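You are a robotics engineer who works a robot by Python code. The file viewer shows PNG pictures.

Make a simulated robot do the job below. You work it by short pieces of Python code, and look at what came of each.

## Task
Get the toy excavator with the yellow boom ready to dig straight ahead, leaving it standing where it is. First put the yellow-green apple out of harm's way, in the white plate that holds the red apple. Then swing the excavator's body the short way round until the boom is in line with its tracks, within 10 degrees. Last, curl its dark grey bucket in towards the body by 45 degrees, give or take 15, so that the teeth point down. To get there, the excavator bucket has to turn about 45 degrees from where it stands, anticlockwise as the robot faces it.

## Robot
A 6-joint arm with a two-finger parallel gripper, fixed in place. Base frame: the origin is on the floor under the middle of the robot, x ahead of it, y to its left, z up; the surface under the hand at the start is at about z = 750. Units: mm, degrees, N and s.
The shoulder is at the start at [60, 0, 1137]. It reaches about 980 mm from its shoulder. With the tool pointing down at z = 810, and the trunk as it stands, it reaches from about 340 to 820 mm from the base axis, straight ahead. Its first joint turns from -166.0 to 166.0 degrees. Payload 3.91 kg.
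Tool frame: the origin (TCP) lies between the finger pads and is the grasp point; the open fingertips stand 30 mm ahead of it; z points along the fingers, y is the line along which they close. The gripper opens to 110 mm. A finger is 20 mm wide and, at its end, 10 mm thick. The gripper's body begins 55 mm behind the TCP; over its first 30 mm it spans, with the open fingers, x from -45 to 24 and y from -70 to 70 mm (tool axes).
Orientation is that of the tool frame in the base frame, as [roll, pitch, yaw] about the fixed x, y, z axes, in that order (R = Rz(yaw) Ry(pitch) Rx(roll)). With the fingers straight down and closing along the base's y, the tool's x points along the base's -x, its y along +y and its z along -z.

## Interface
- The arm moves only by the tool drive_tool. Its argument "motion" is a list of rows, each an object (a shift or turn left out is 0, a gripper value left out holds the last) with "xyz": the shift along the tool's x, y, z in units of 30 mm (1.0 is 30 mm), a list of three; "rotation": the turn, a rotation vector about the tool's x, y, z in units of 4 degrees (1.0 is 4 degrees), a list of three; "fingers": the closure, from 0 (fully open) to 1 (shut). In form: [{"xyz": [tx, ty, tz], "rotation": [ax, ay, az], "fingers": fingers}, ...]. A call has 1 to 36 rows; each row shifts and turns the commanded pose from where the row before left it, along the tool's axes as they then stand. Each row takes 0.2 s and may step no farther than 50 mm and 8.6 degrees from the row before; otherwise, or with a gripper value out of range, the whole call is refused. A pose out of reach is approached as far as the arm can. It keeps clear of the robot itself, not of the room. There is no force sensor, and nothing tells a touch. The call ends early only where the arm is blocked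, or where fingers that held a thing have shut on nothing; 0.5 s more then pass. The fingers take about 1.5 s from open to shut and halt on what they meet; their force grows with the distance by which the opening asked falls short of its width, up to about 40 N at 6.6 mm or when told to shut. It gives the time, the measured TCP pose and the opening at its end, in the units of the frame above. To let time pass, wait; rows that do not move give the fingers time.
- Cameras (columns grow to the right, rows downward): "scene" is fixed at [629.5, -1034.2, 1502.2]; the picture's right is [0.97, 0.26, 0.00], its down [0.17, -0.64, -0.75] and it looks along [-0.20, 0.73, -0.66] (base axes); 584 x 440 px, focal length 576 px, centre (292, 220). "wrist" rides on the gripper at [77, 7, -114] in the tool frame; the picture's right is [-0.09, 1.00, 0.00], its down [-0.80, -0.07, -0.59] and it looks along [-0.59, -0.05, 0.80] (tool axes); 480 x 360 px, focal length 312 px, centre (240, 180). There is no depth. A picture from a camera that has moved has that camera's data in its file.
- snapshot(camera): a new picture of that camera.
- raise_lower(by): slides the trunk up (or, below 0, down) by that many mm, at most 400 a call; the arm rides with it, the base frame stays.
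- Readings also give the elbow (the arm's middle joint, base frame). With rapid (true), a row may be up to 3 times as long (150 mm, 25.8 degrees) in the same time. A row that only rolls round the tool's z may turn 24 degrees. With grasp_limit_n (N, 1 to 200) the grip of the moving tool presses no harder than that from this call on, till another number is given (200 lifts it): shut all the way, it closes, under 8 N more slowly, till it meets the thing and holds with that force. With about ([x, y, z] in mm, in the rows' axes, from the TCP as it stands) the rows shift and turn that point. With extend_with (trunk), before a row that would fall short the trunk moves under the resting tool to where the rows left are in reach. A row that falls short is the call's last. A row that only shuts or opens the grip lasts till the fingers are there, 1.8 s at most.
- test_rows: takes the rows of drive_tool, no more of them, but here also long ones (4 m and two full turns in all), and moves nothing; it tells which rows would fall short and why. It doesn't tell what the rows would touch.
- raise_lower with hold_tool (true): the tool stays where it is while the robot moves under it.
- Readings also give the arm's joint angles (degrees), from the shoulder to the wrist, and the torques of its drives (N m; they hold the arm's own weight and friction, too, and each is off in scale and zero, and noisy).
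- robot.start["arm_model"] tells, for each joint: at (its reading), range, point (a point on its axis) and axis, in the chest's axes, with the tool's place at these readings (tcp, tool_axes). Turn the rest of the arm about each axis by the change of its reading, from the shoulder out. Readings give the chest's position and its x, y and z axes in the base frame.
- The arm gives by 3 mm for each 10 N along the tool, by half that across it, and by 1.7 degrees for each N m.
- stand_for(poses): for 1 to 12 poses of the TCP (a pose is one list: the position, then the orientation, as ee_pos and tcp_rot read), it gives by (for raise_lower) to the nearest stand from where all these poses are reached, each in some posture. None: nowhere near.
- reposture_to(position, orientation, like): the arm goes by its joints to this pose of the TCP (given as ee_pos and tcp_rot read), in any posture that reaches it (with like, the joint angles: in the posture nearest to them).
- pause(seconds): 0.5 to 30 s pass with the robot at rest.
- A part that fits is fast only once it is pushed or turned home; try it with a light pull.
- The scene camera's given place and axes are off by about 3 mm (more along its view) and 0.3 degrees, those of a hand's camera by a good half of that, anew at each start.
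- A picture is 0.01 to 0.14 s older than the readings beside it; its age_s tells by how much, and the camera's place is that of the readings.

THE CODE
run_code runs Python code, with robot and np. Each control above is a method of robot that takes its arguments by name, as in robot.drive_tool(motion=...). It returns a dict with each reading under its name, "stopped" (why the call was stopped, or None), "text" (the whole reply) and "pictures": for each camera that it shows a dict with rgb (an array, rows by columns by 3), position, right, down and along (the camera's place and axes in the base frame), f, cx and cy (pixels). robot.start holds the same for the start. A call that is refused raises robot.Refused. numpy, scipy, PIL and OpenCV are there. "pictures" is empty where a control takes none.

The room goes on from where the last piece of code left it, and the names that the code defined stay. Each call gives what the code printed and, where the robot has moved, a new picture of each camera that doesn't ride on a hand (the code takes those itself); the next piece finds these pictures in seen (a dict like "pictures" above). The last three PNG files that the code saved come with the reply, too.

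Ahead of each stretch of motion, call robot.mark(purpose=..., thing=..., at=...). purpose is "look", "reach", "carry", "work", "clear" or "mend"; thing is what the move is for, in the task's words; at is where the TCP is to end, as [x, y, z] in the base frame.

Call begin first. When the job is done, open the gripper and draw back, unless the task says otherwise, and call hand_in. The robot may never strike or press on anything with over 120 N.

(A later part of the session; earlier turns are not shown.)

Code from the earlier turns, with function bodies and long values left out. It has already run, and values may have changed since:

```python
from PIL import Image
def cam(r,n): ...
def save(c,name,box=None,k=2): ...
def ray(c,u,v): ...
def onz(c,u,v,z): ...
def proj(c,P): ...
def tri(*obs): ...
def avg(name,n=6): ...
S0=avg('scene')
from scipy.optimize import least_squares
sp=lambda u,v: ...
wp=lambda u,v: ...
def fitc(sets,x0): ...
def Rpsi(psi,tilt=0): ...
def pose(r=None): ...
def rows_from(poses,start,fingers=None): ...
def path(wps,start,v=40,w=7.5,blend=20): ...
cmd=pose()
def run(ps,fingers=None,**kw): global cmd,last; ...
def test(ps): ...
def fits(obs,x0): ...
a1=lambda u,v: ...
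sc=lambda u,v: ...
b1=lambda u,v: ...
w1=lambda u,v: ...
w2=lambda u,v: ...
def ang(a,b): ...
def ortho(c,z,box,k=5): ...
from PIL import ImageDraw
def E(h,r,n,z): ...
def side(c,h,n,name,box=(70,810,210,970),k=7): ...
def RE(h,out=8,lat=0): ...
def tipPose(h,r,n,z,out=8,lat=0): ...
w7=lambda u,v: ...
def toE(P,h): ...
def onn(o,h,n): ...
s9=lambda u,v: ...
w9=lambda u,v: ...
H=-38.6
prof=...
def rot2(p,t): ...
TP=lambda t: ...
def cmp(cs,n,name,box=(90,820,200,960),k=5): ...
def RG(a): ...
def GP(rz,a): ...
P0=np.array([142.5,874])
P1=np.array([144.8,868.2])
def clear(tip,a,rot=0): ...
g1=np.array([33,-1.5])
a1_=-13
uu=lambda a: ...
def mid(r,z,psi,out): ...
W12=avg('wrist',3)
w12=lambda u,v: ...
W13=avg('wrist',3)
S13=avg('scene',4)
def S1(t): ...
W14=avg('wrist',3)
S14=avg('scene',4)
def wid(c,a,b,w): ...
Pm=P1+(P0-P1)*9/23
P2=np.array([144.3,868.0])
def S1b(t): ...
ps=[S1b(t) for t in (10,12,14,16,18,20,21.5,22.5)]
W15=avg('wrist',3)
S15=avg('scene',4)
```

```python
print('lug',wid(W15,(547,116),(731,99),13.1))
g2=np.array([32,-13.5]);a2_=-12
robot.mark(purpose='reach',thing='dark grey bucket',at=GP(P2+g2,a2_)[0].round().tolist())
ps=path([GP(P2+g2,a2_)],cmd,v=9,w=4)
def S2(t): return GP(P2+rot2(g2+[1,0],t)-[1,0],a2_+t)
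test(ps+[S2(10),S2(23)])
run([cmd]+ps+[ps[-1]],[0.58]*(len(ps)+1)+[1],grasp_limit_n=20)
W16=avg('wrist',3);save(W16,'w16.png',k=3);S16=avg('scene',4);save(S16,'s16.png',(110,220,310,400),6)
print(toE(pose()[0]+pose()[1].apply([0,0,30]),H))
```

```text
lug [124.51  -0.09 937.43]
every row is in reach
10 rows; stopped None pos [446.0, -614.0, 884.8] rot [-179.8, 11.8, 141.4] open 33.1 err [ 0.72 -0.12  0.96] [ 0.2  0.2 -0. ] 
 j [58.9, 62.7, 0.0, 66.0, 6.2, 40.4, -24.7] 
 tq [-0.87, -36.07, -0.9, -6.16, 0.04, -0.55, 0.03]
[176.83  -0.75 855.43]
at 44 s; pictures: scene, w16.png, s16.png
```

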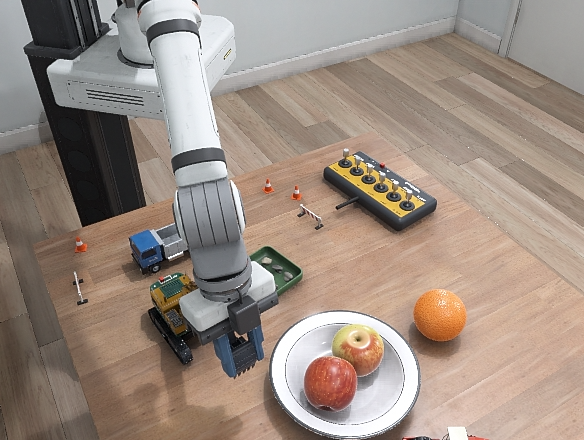

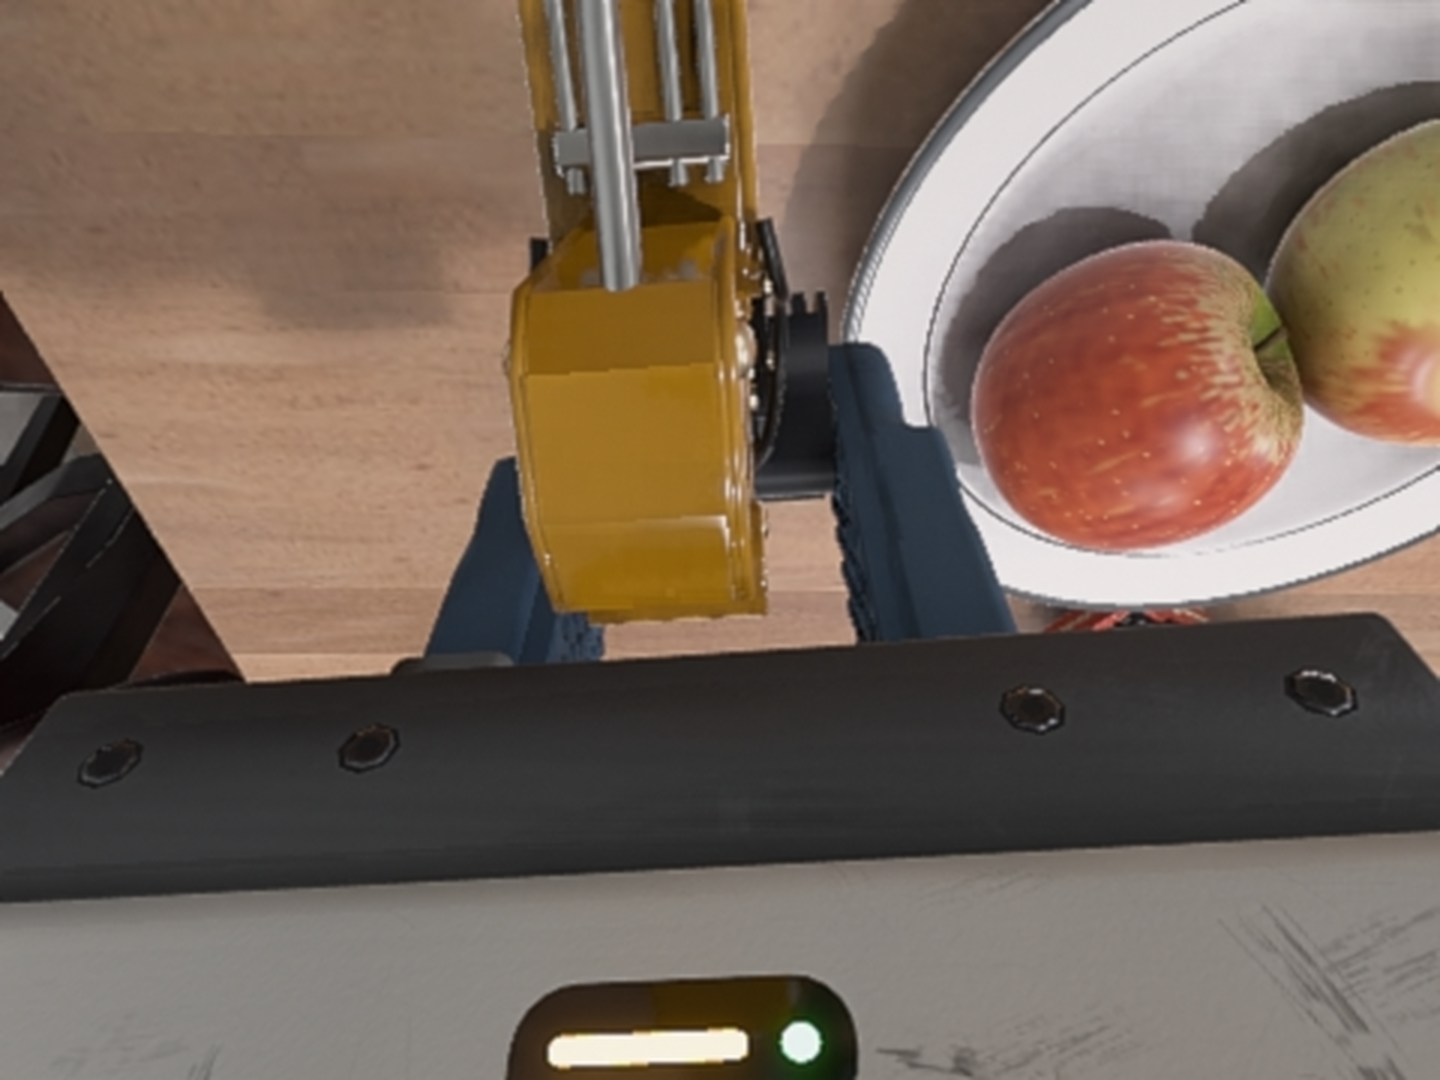

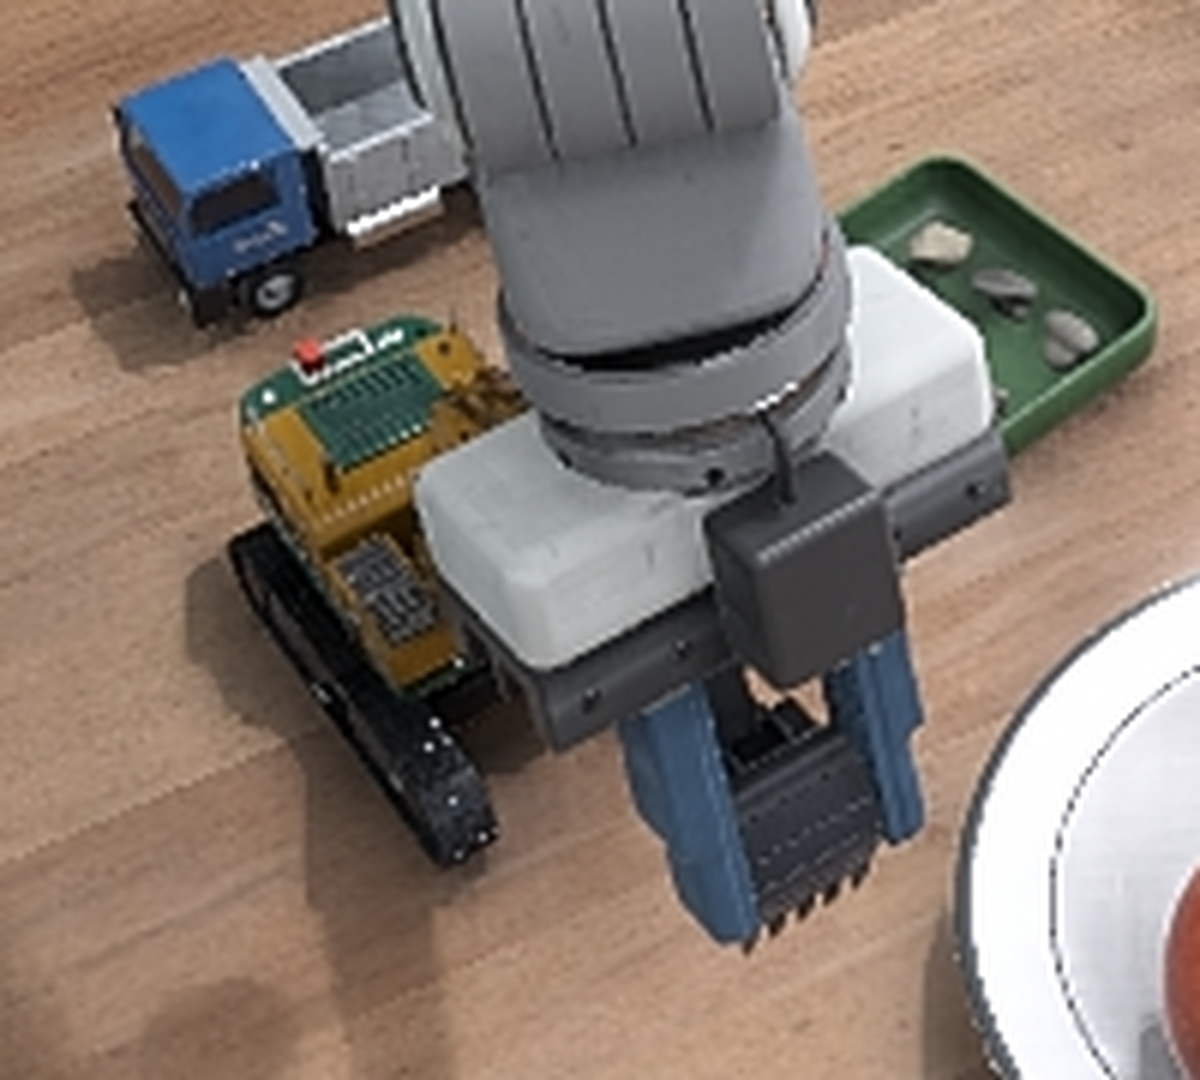

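```python
gg=np.array([33,-12.3])
def S2(t): return GP(P2+g2-gg+rot2(gg,t),a2_+t)
robot.mark(purpose='work',thing='curl the dark grey bucket',at=S2(22.5)[0].round().tolist())
run([S2(t) for t in (1,3,5.5,8,10.5,13,15.5,18,20,21.6,22.5)],1)
W17=avg('wrist',3);save(W17,'w17.png',k=3);S17=avg('scene',4);save(S17,'s17.png',(110,220,310,400),6)
print(toE(pose()[0]+pose()[1].apply([0,0,30]),H))
```

```text
11 rows; stopped None pos [449.8, -616.0, 872.5] rot [-179.9, -10.5, 141.5] open 33.1 err [1.01 0.68 0.19] [ 0.12 -0.   -0.1 ] 
 j [56.8, 82.0, 0.0, 26.4, -3.3, 81.6, -17.5] 
 tq [-0.17, -35.9, -0.76, -6.05, 0.0, 0.34, 0.01]
[169.45   0.1  843.  ]
at 47 s; pictures: scene, w17.png, s17.png
```

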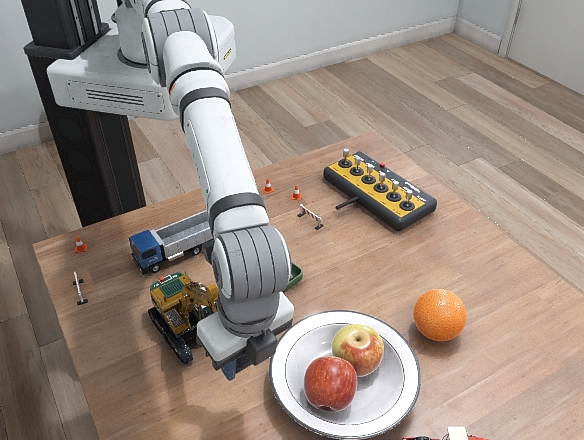

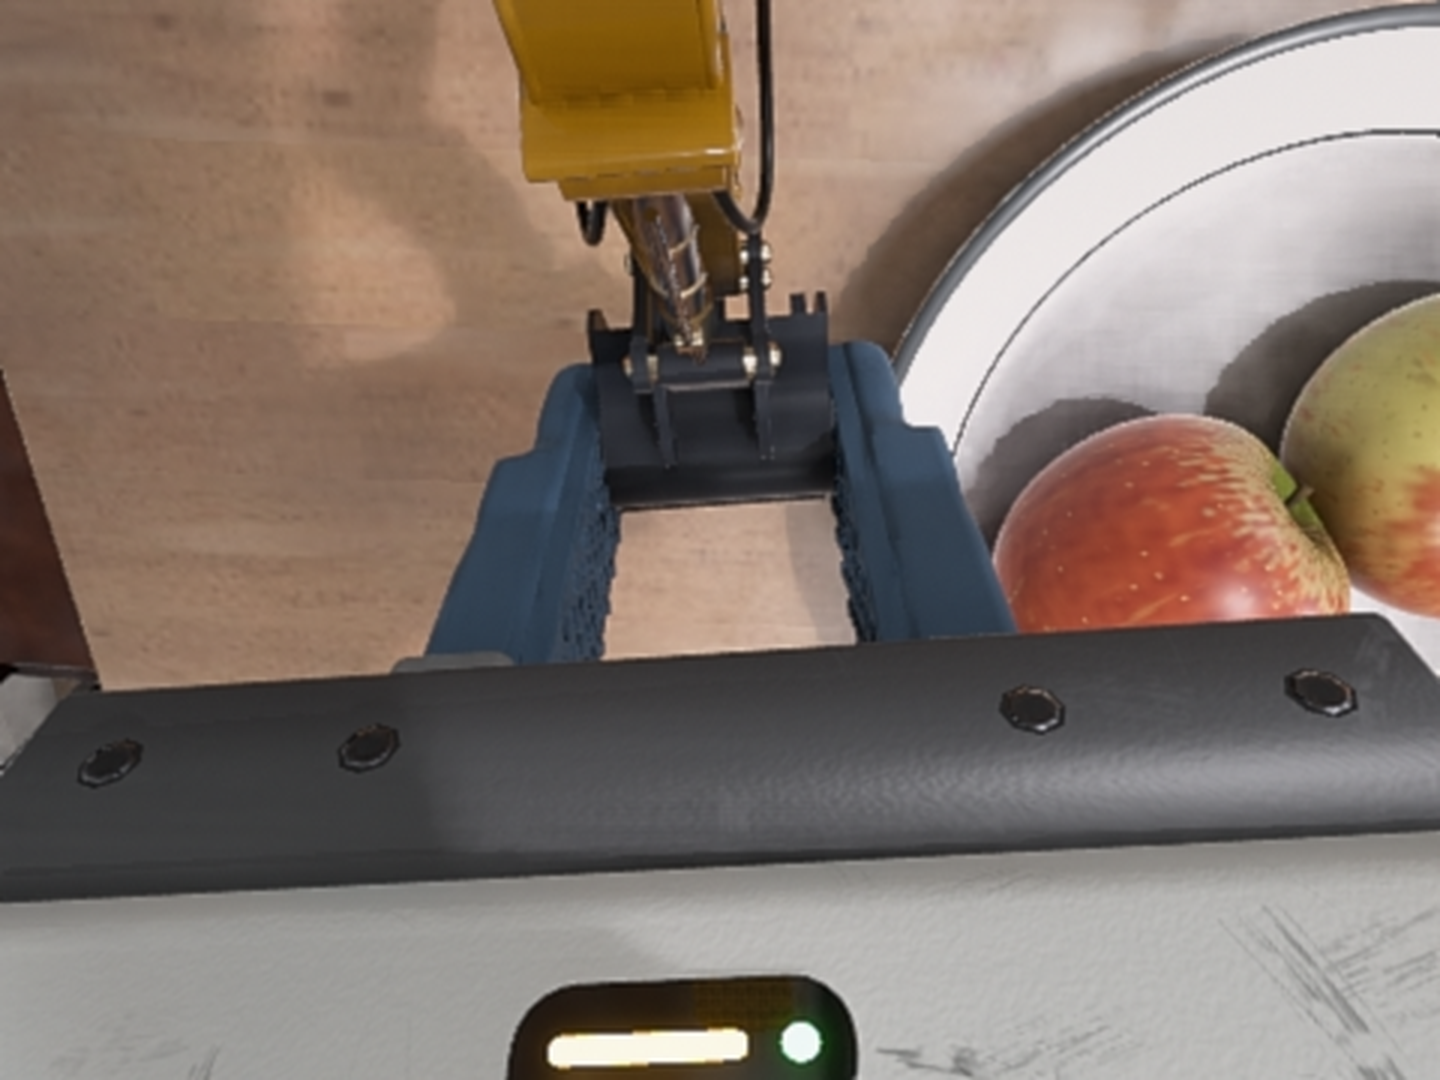

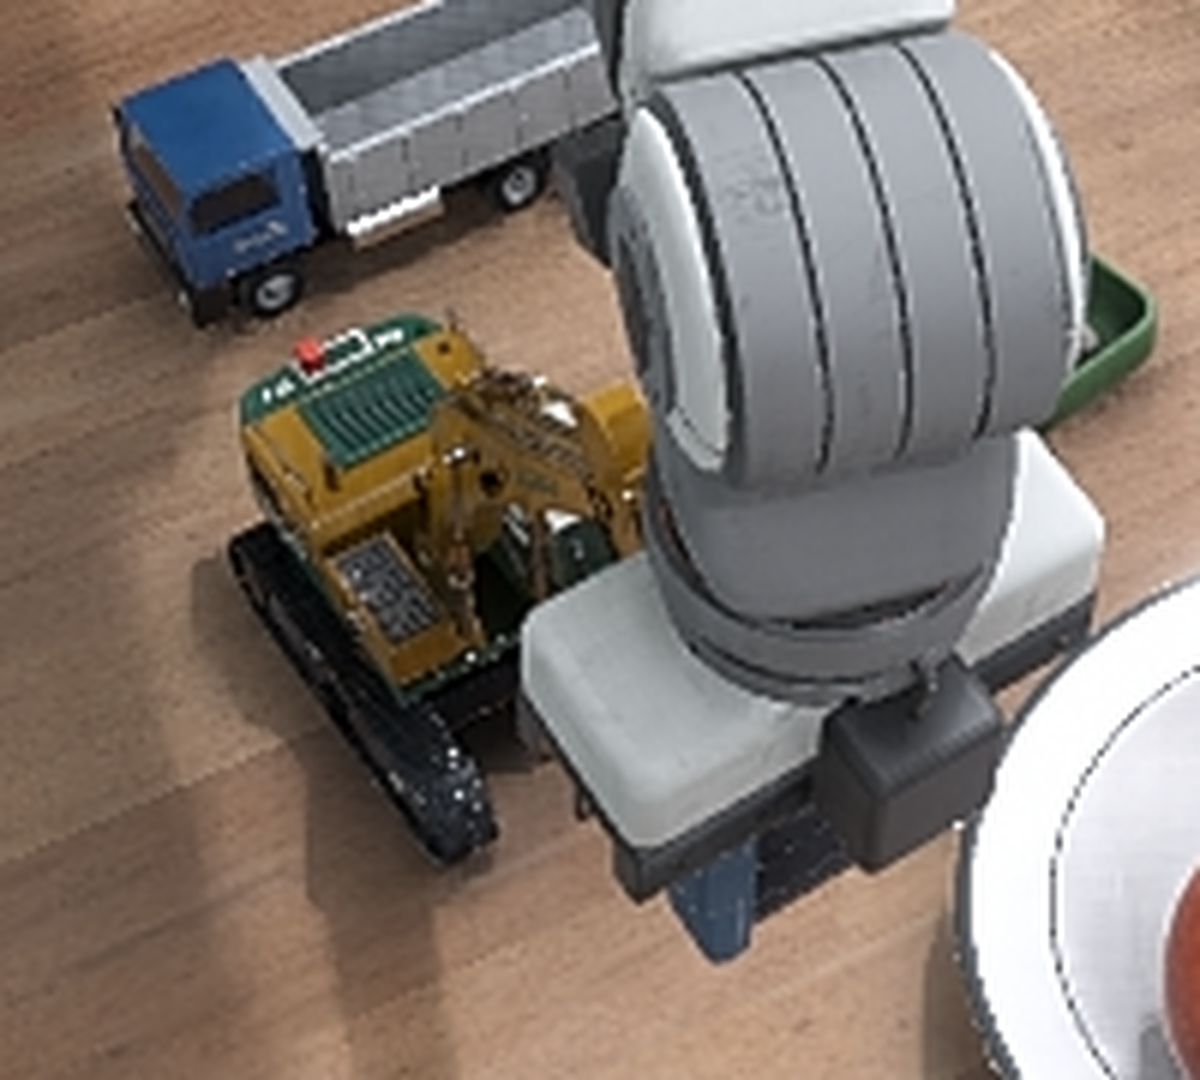

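```python
print('lug',wid(W17,(526,183),(738,164),13.1))
robot.mark(purpose='clear',thing='dark grey bucket',at=[480,-480,1080])
ps=path([GP((180,900),3),GP((180,985),0),((480,-480,1080),Rpsi(H))],cmd,v=30,w=4,blend=15)
run([cmd]+ps,[0.5]+[0]*len(ps))
robot.pause(seconds=1)
S18=avg('scene',6);save(S18,'s18.png',(130,250,290,390),8)
Image.fromarray(ortho(S18,780,(220,-620,460,-400))).save('b.png')
Image.fromarray(np.hstack([S0['rgb'],S18['rgb']]).astype(np.uint8)).save('c.png')
```

```text
lug [125.26  -0.83 938.97]
13 rows; stopped None pos [482.3, -479.9, 1079.6] rot [-179.8, -0.1, 141.5] open 109.7 err [ 2.3  0.1 -0.4] [ 0.2  0.1 -0.1] 
 j [48.6, 41.0, 0.0, 75.2, -0.2, 63.9, -10.0] 
 tq [-0.79, -29.37, -1.35, -6.11, 0.0, 0.18, -0.04]
at 52 s; pictures: scene, s18.png, b.png, c.png
```

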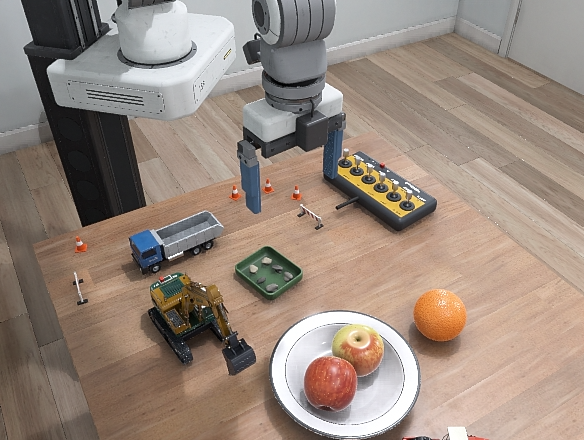

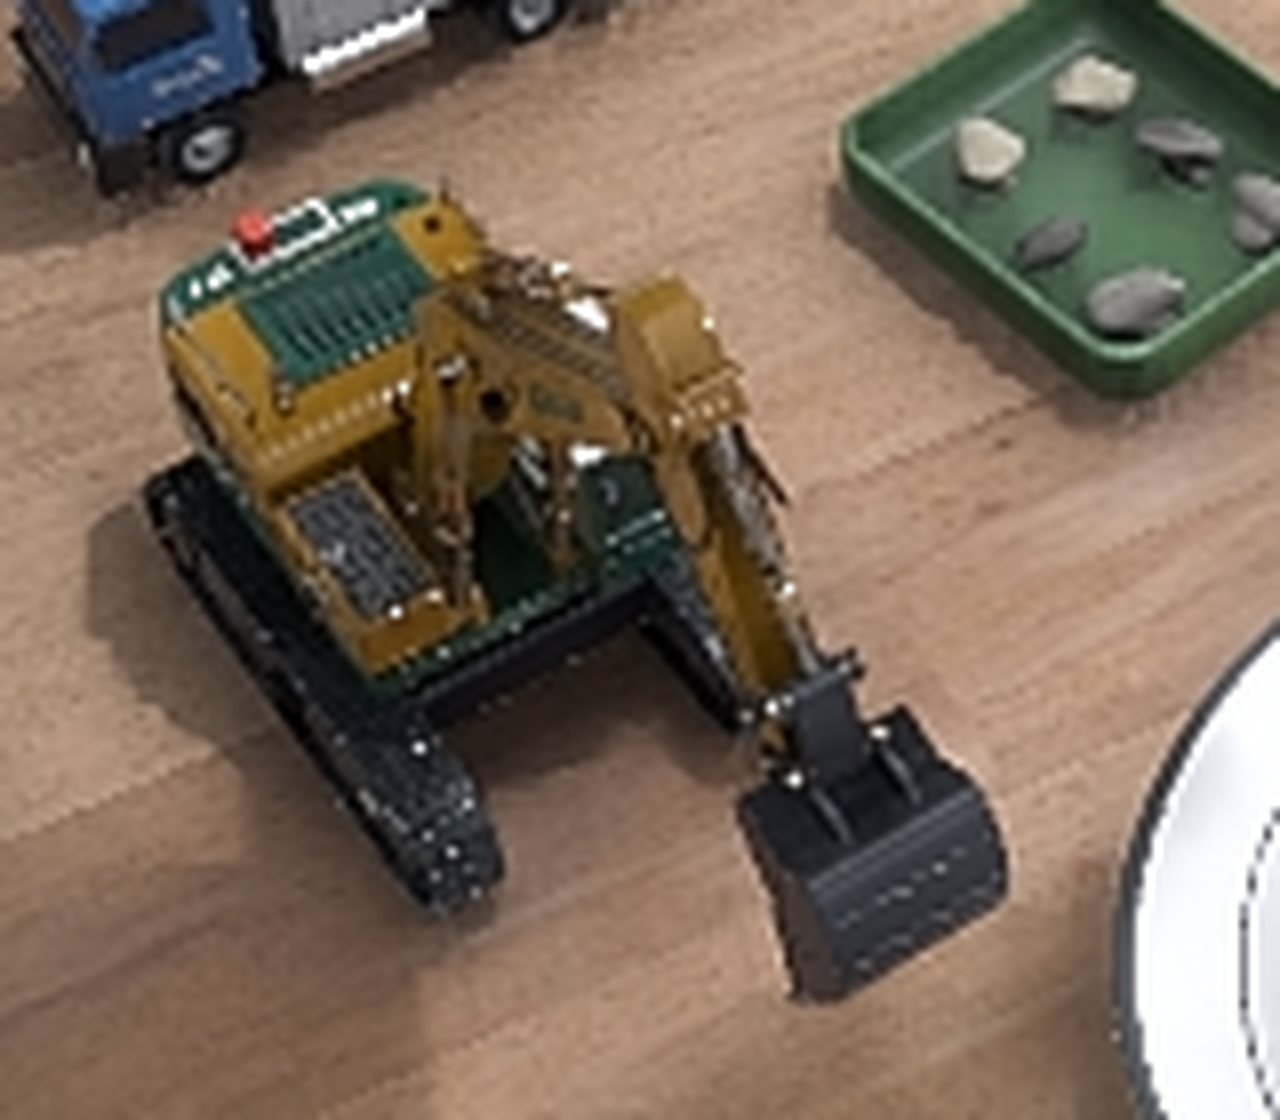

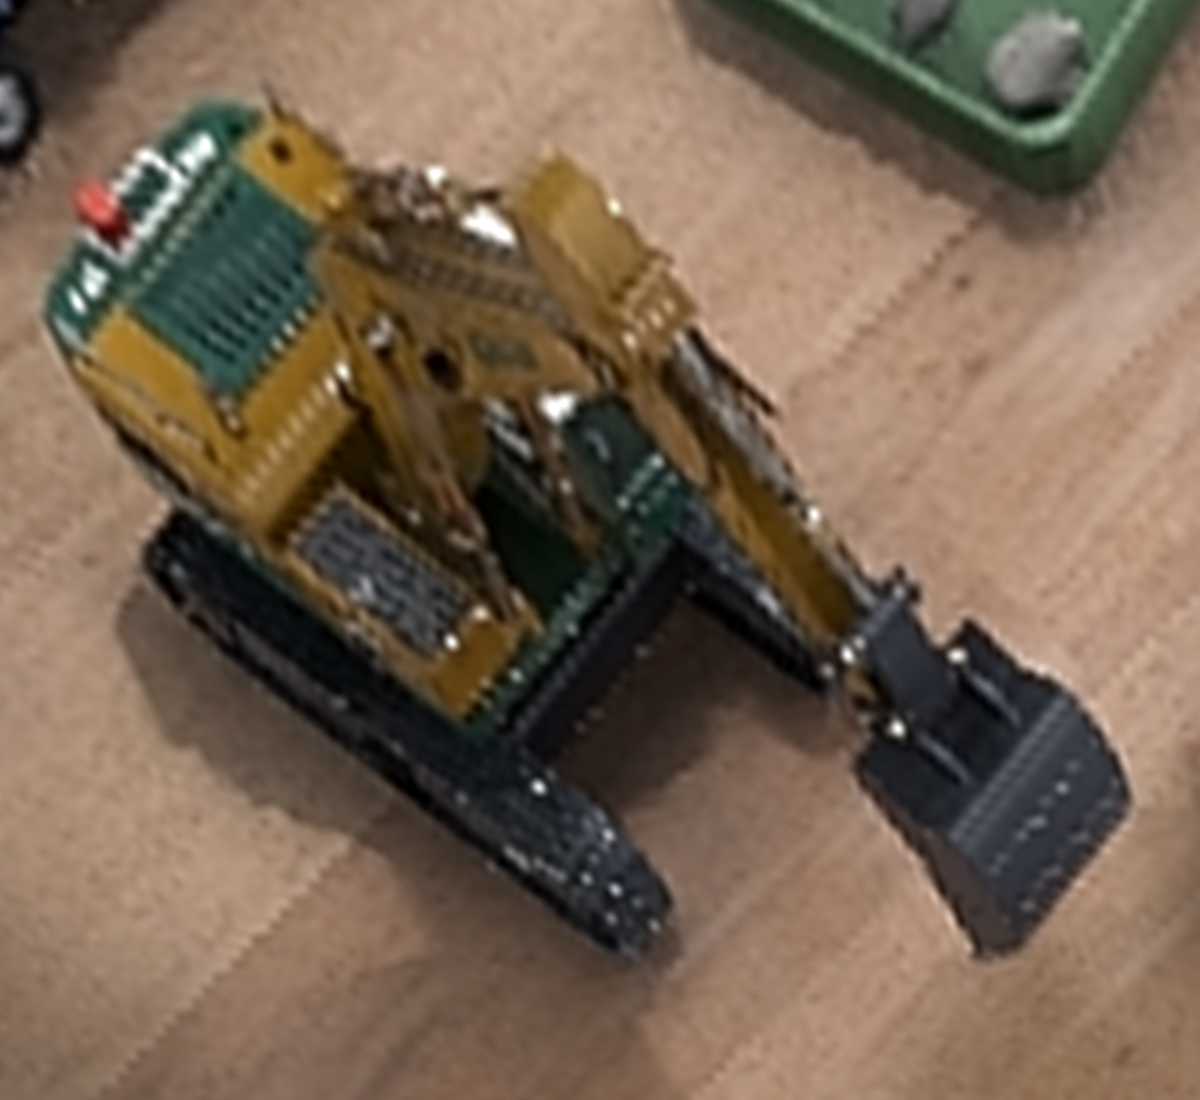

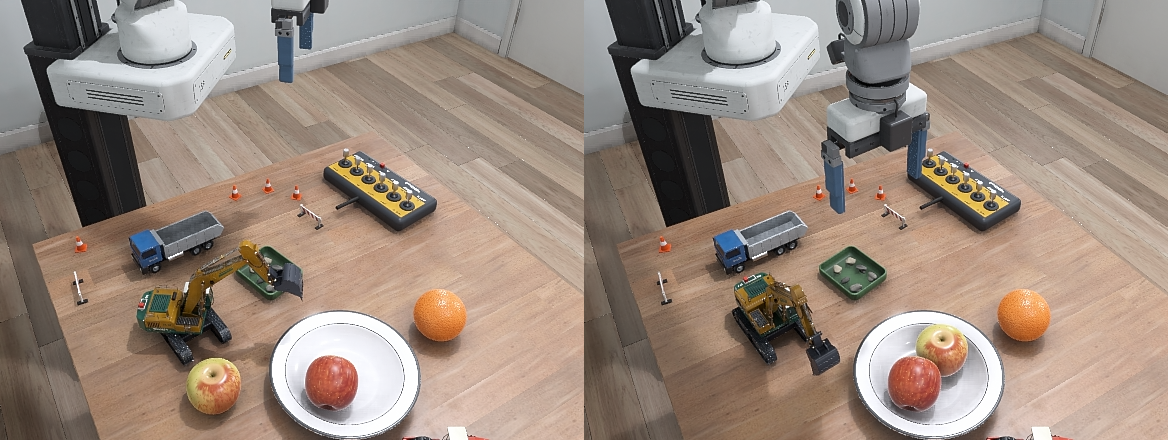

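```python
W18=avg('wrist',4)
s18=lambda u,v:(S18,130+u/8,250+v/8)
print('track',ang(onz(*s18(152,520),750),onz(*s18(435,915),750)),'body',ang(onz(*s18(283,502),803),onz(*s18(372,620),803)))
def overlay(c,n,box,k,name):
    save(c,name,box,k);im=Image.open(name).convert('RGB');d=ImageDraw.Draw(im)
    for t,col in ((32.5,'red'),(47.5,'lime'),(62.5,'cyan')):
        q=rot2(prof,t)+[143.8,867.5];uv=(proj(c,E(H,q[:,0],n,q[:,1]))-box[:2])*k
        d.line([tuple(x) for x in uv],fill=col,width=1)
    im.save(name)
c=proj(W18,E(H,155,0,860)).round().astype(int);print(c)
overlay(W18,16,(c[0]-50,c[1]-50,c[0]+60,c[1]+45),10,'a.png');overlay(S18,-17.5,(205,325,270,390),14,'b.png')
```

```text
track -38.15743587003493 body -37.9388529520424
[131  93]
at 52 s; pictures: a.png, b.png
```

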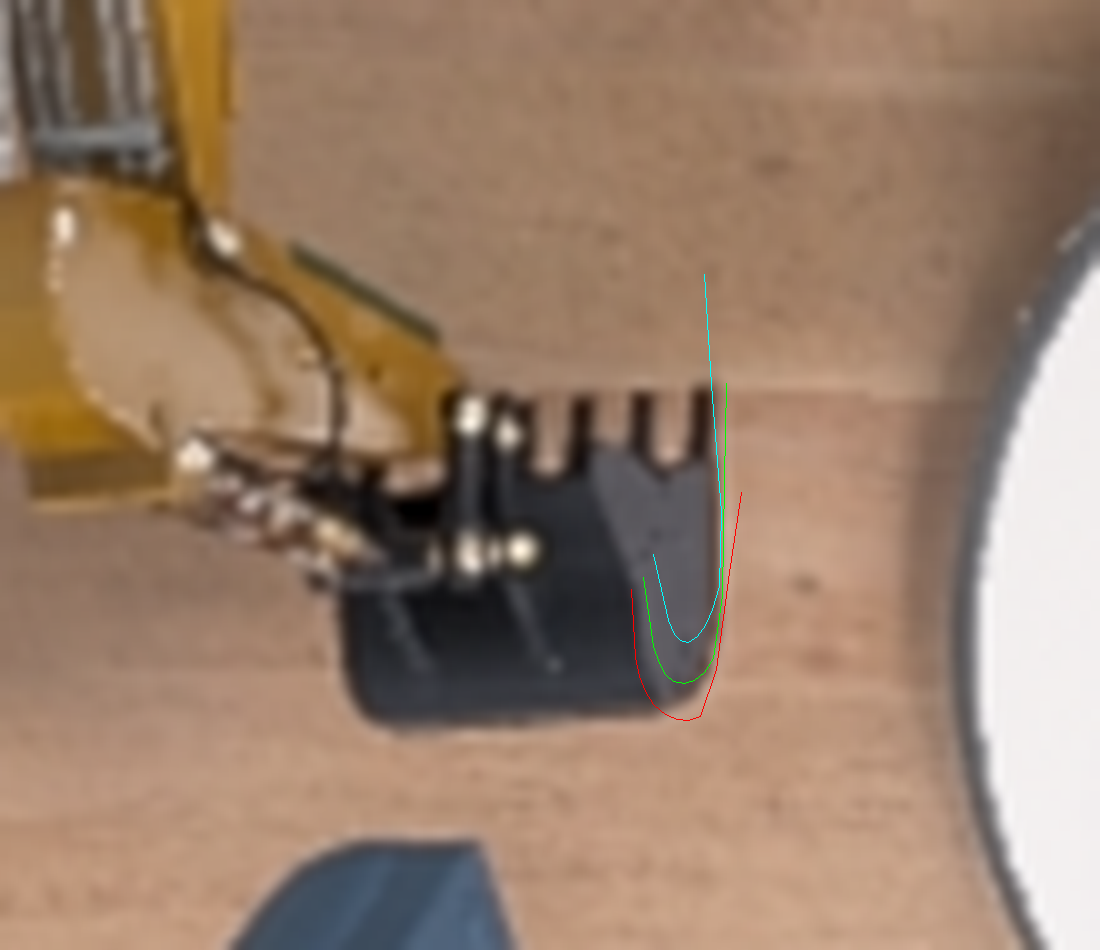

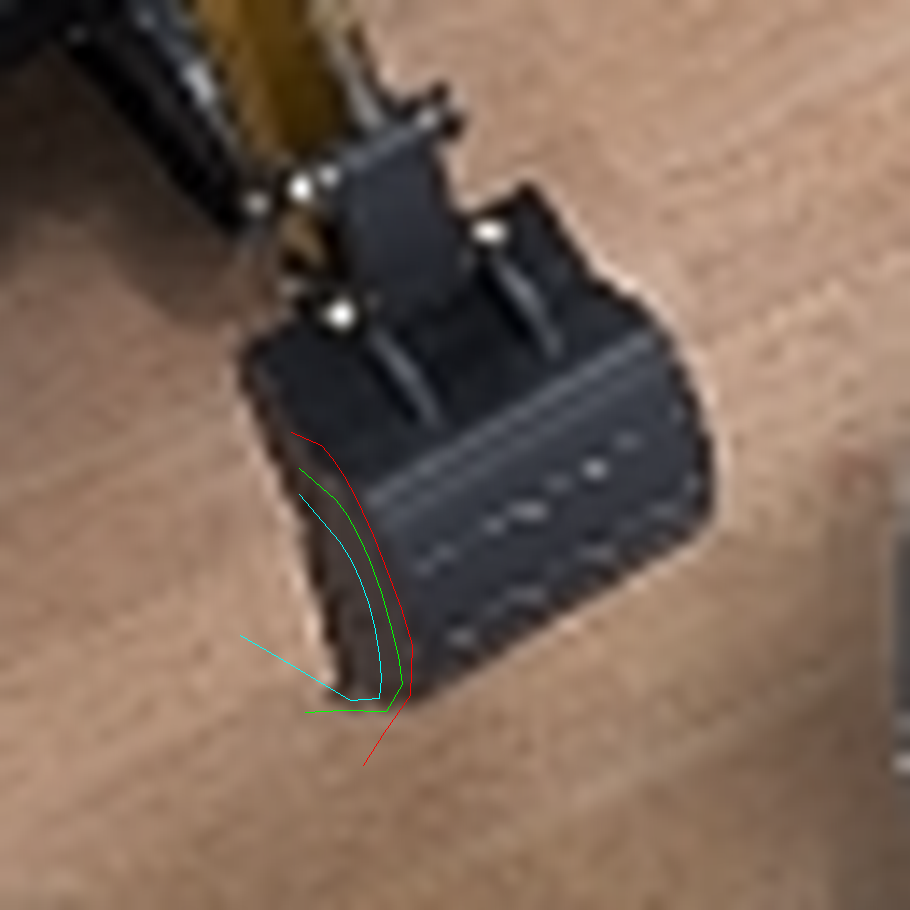

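Request:
hand_in()

```text
Handed in.
```

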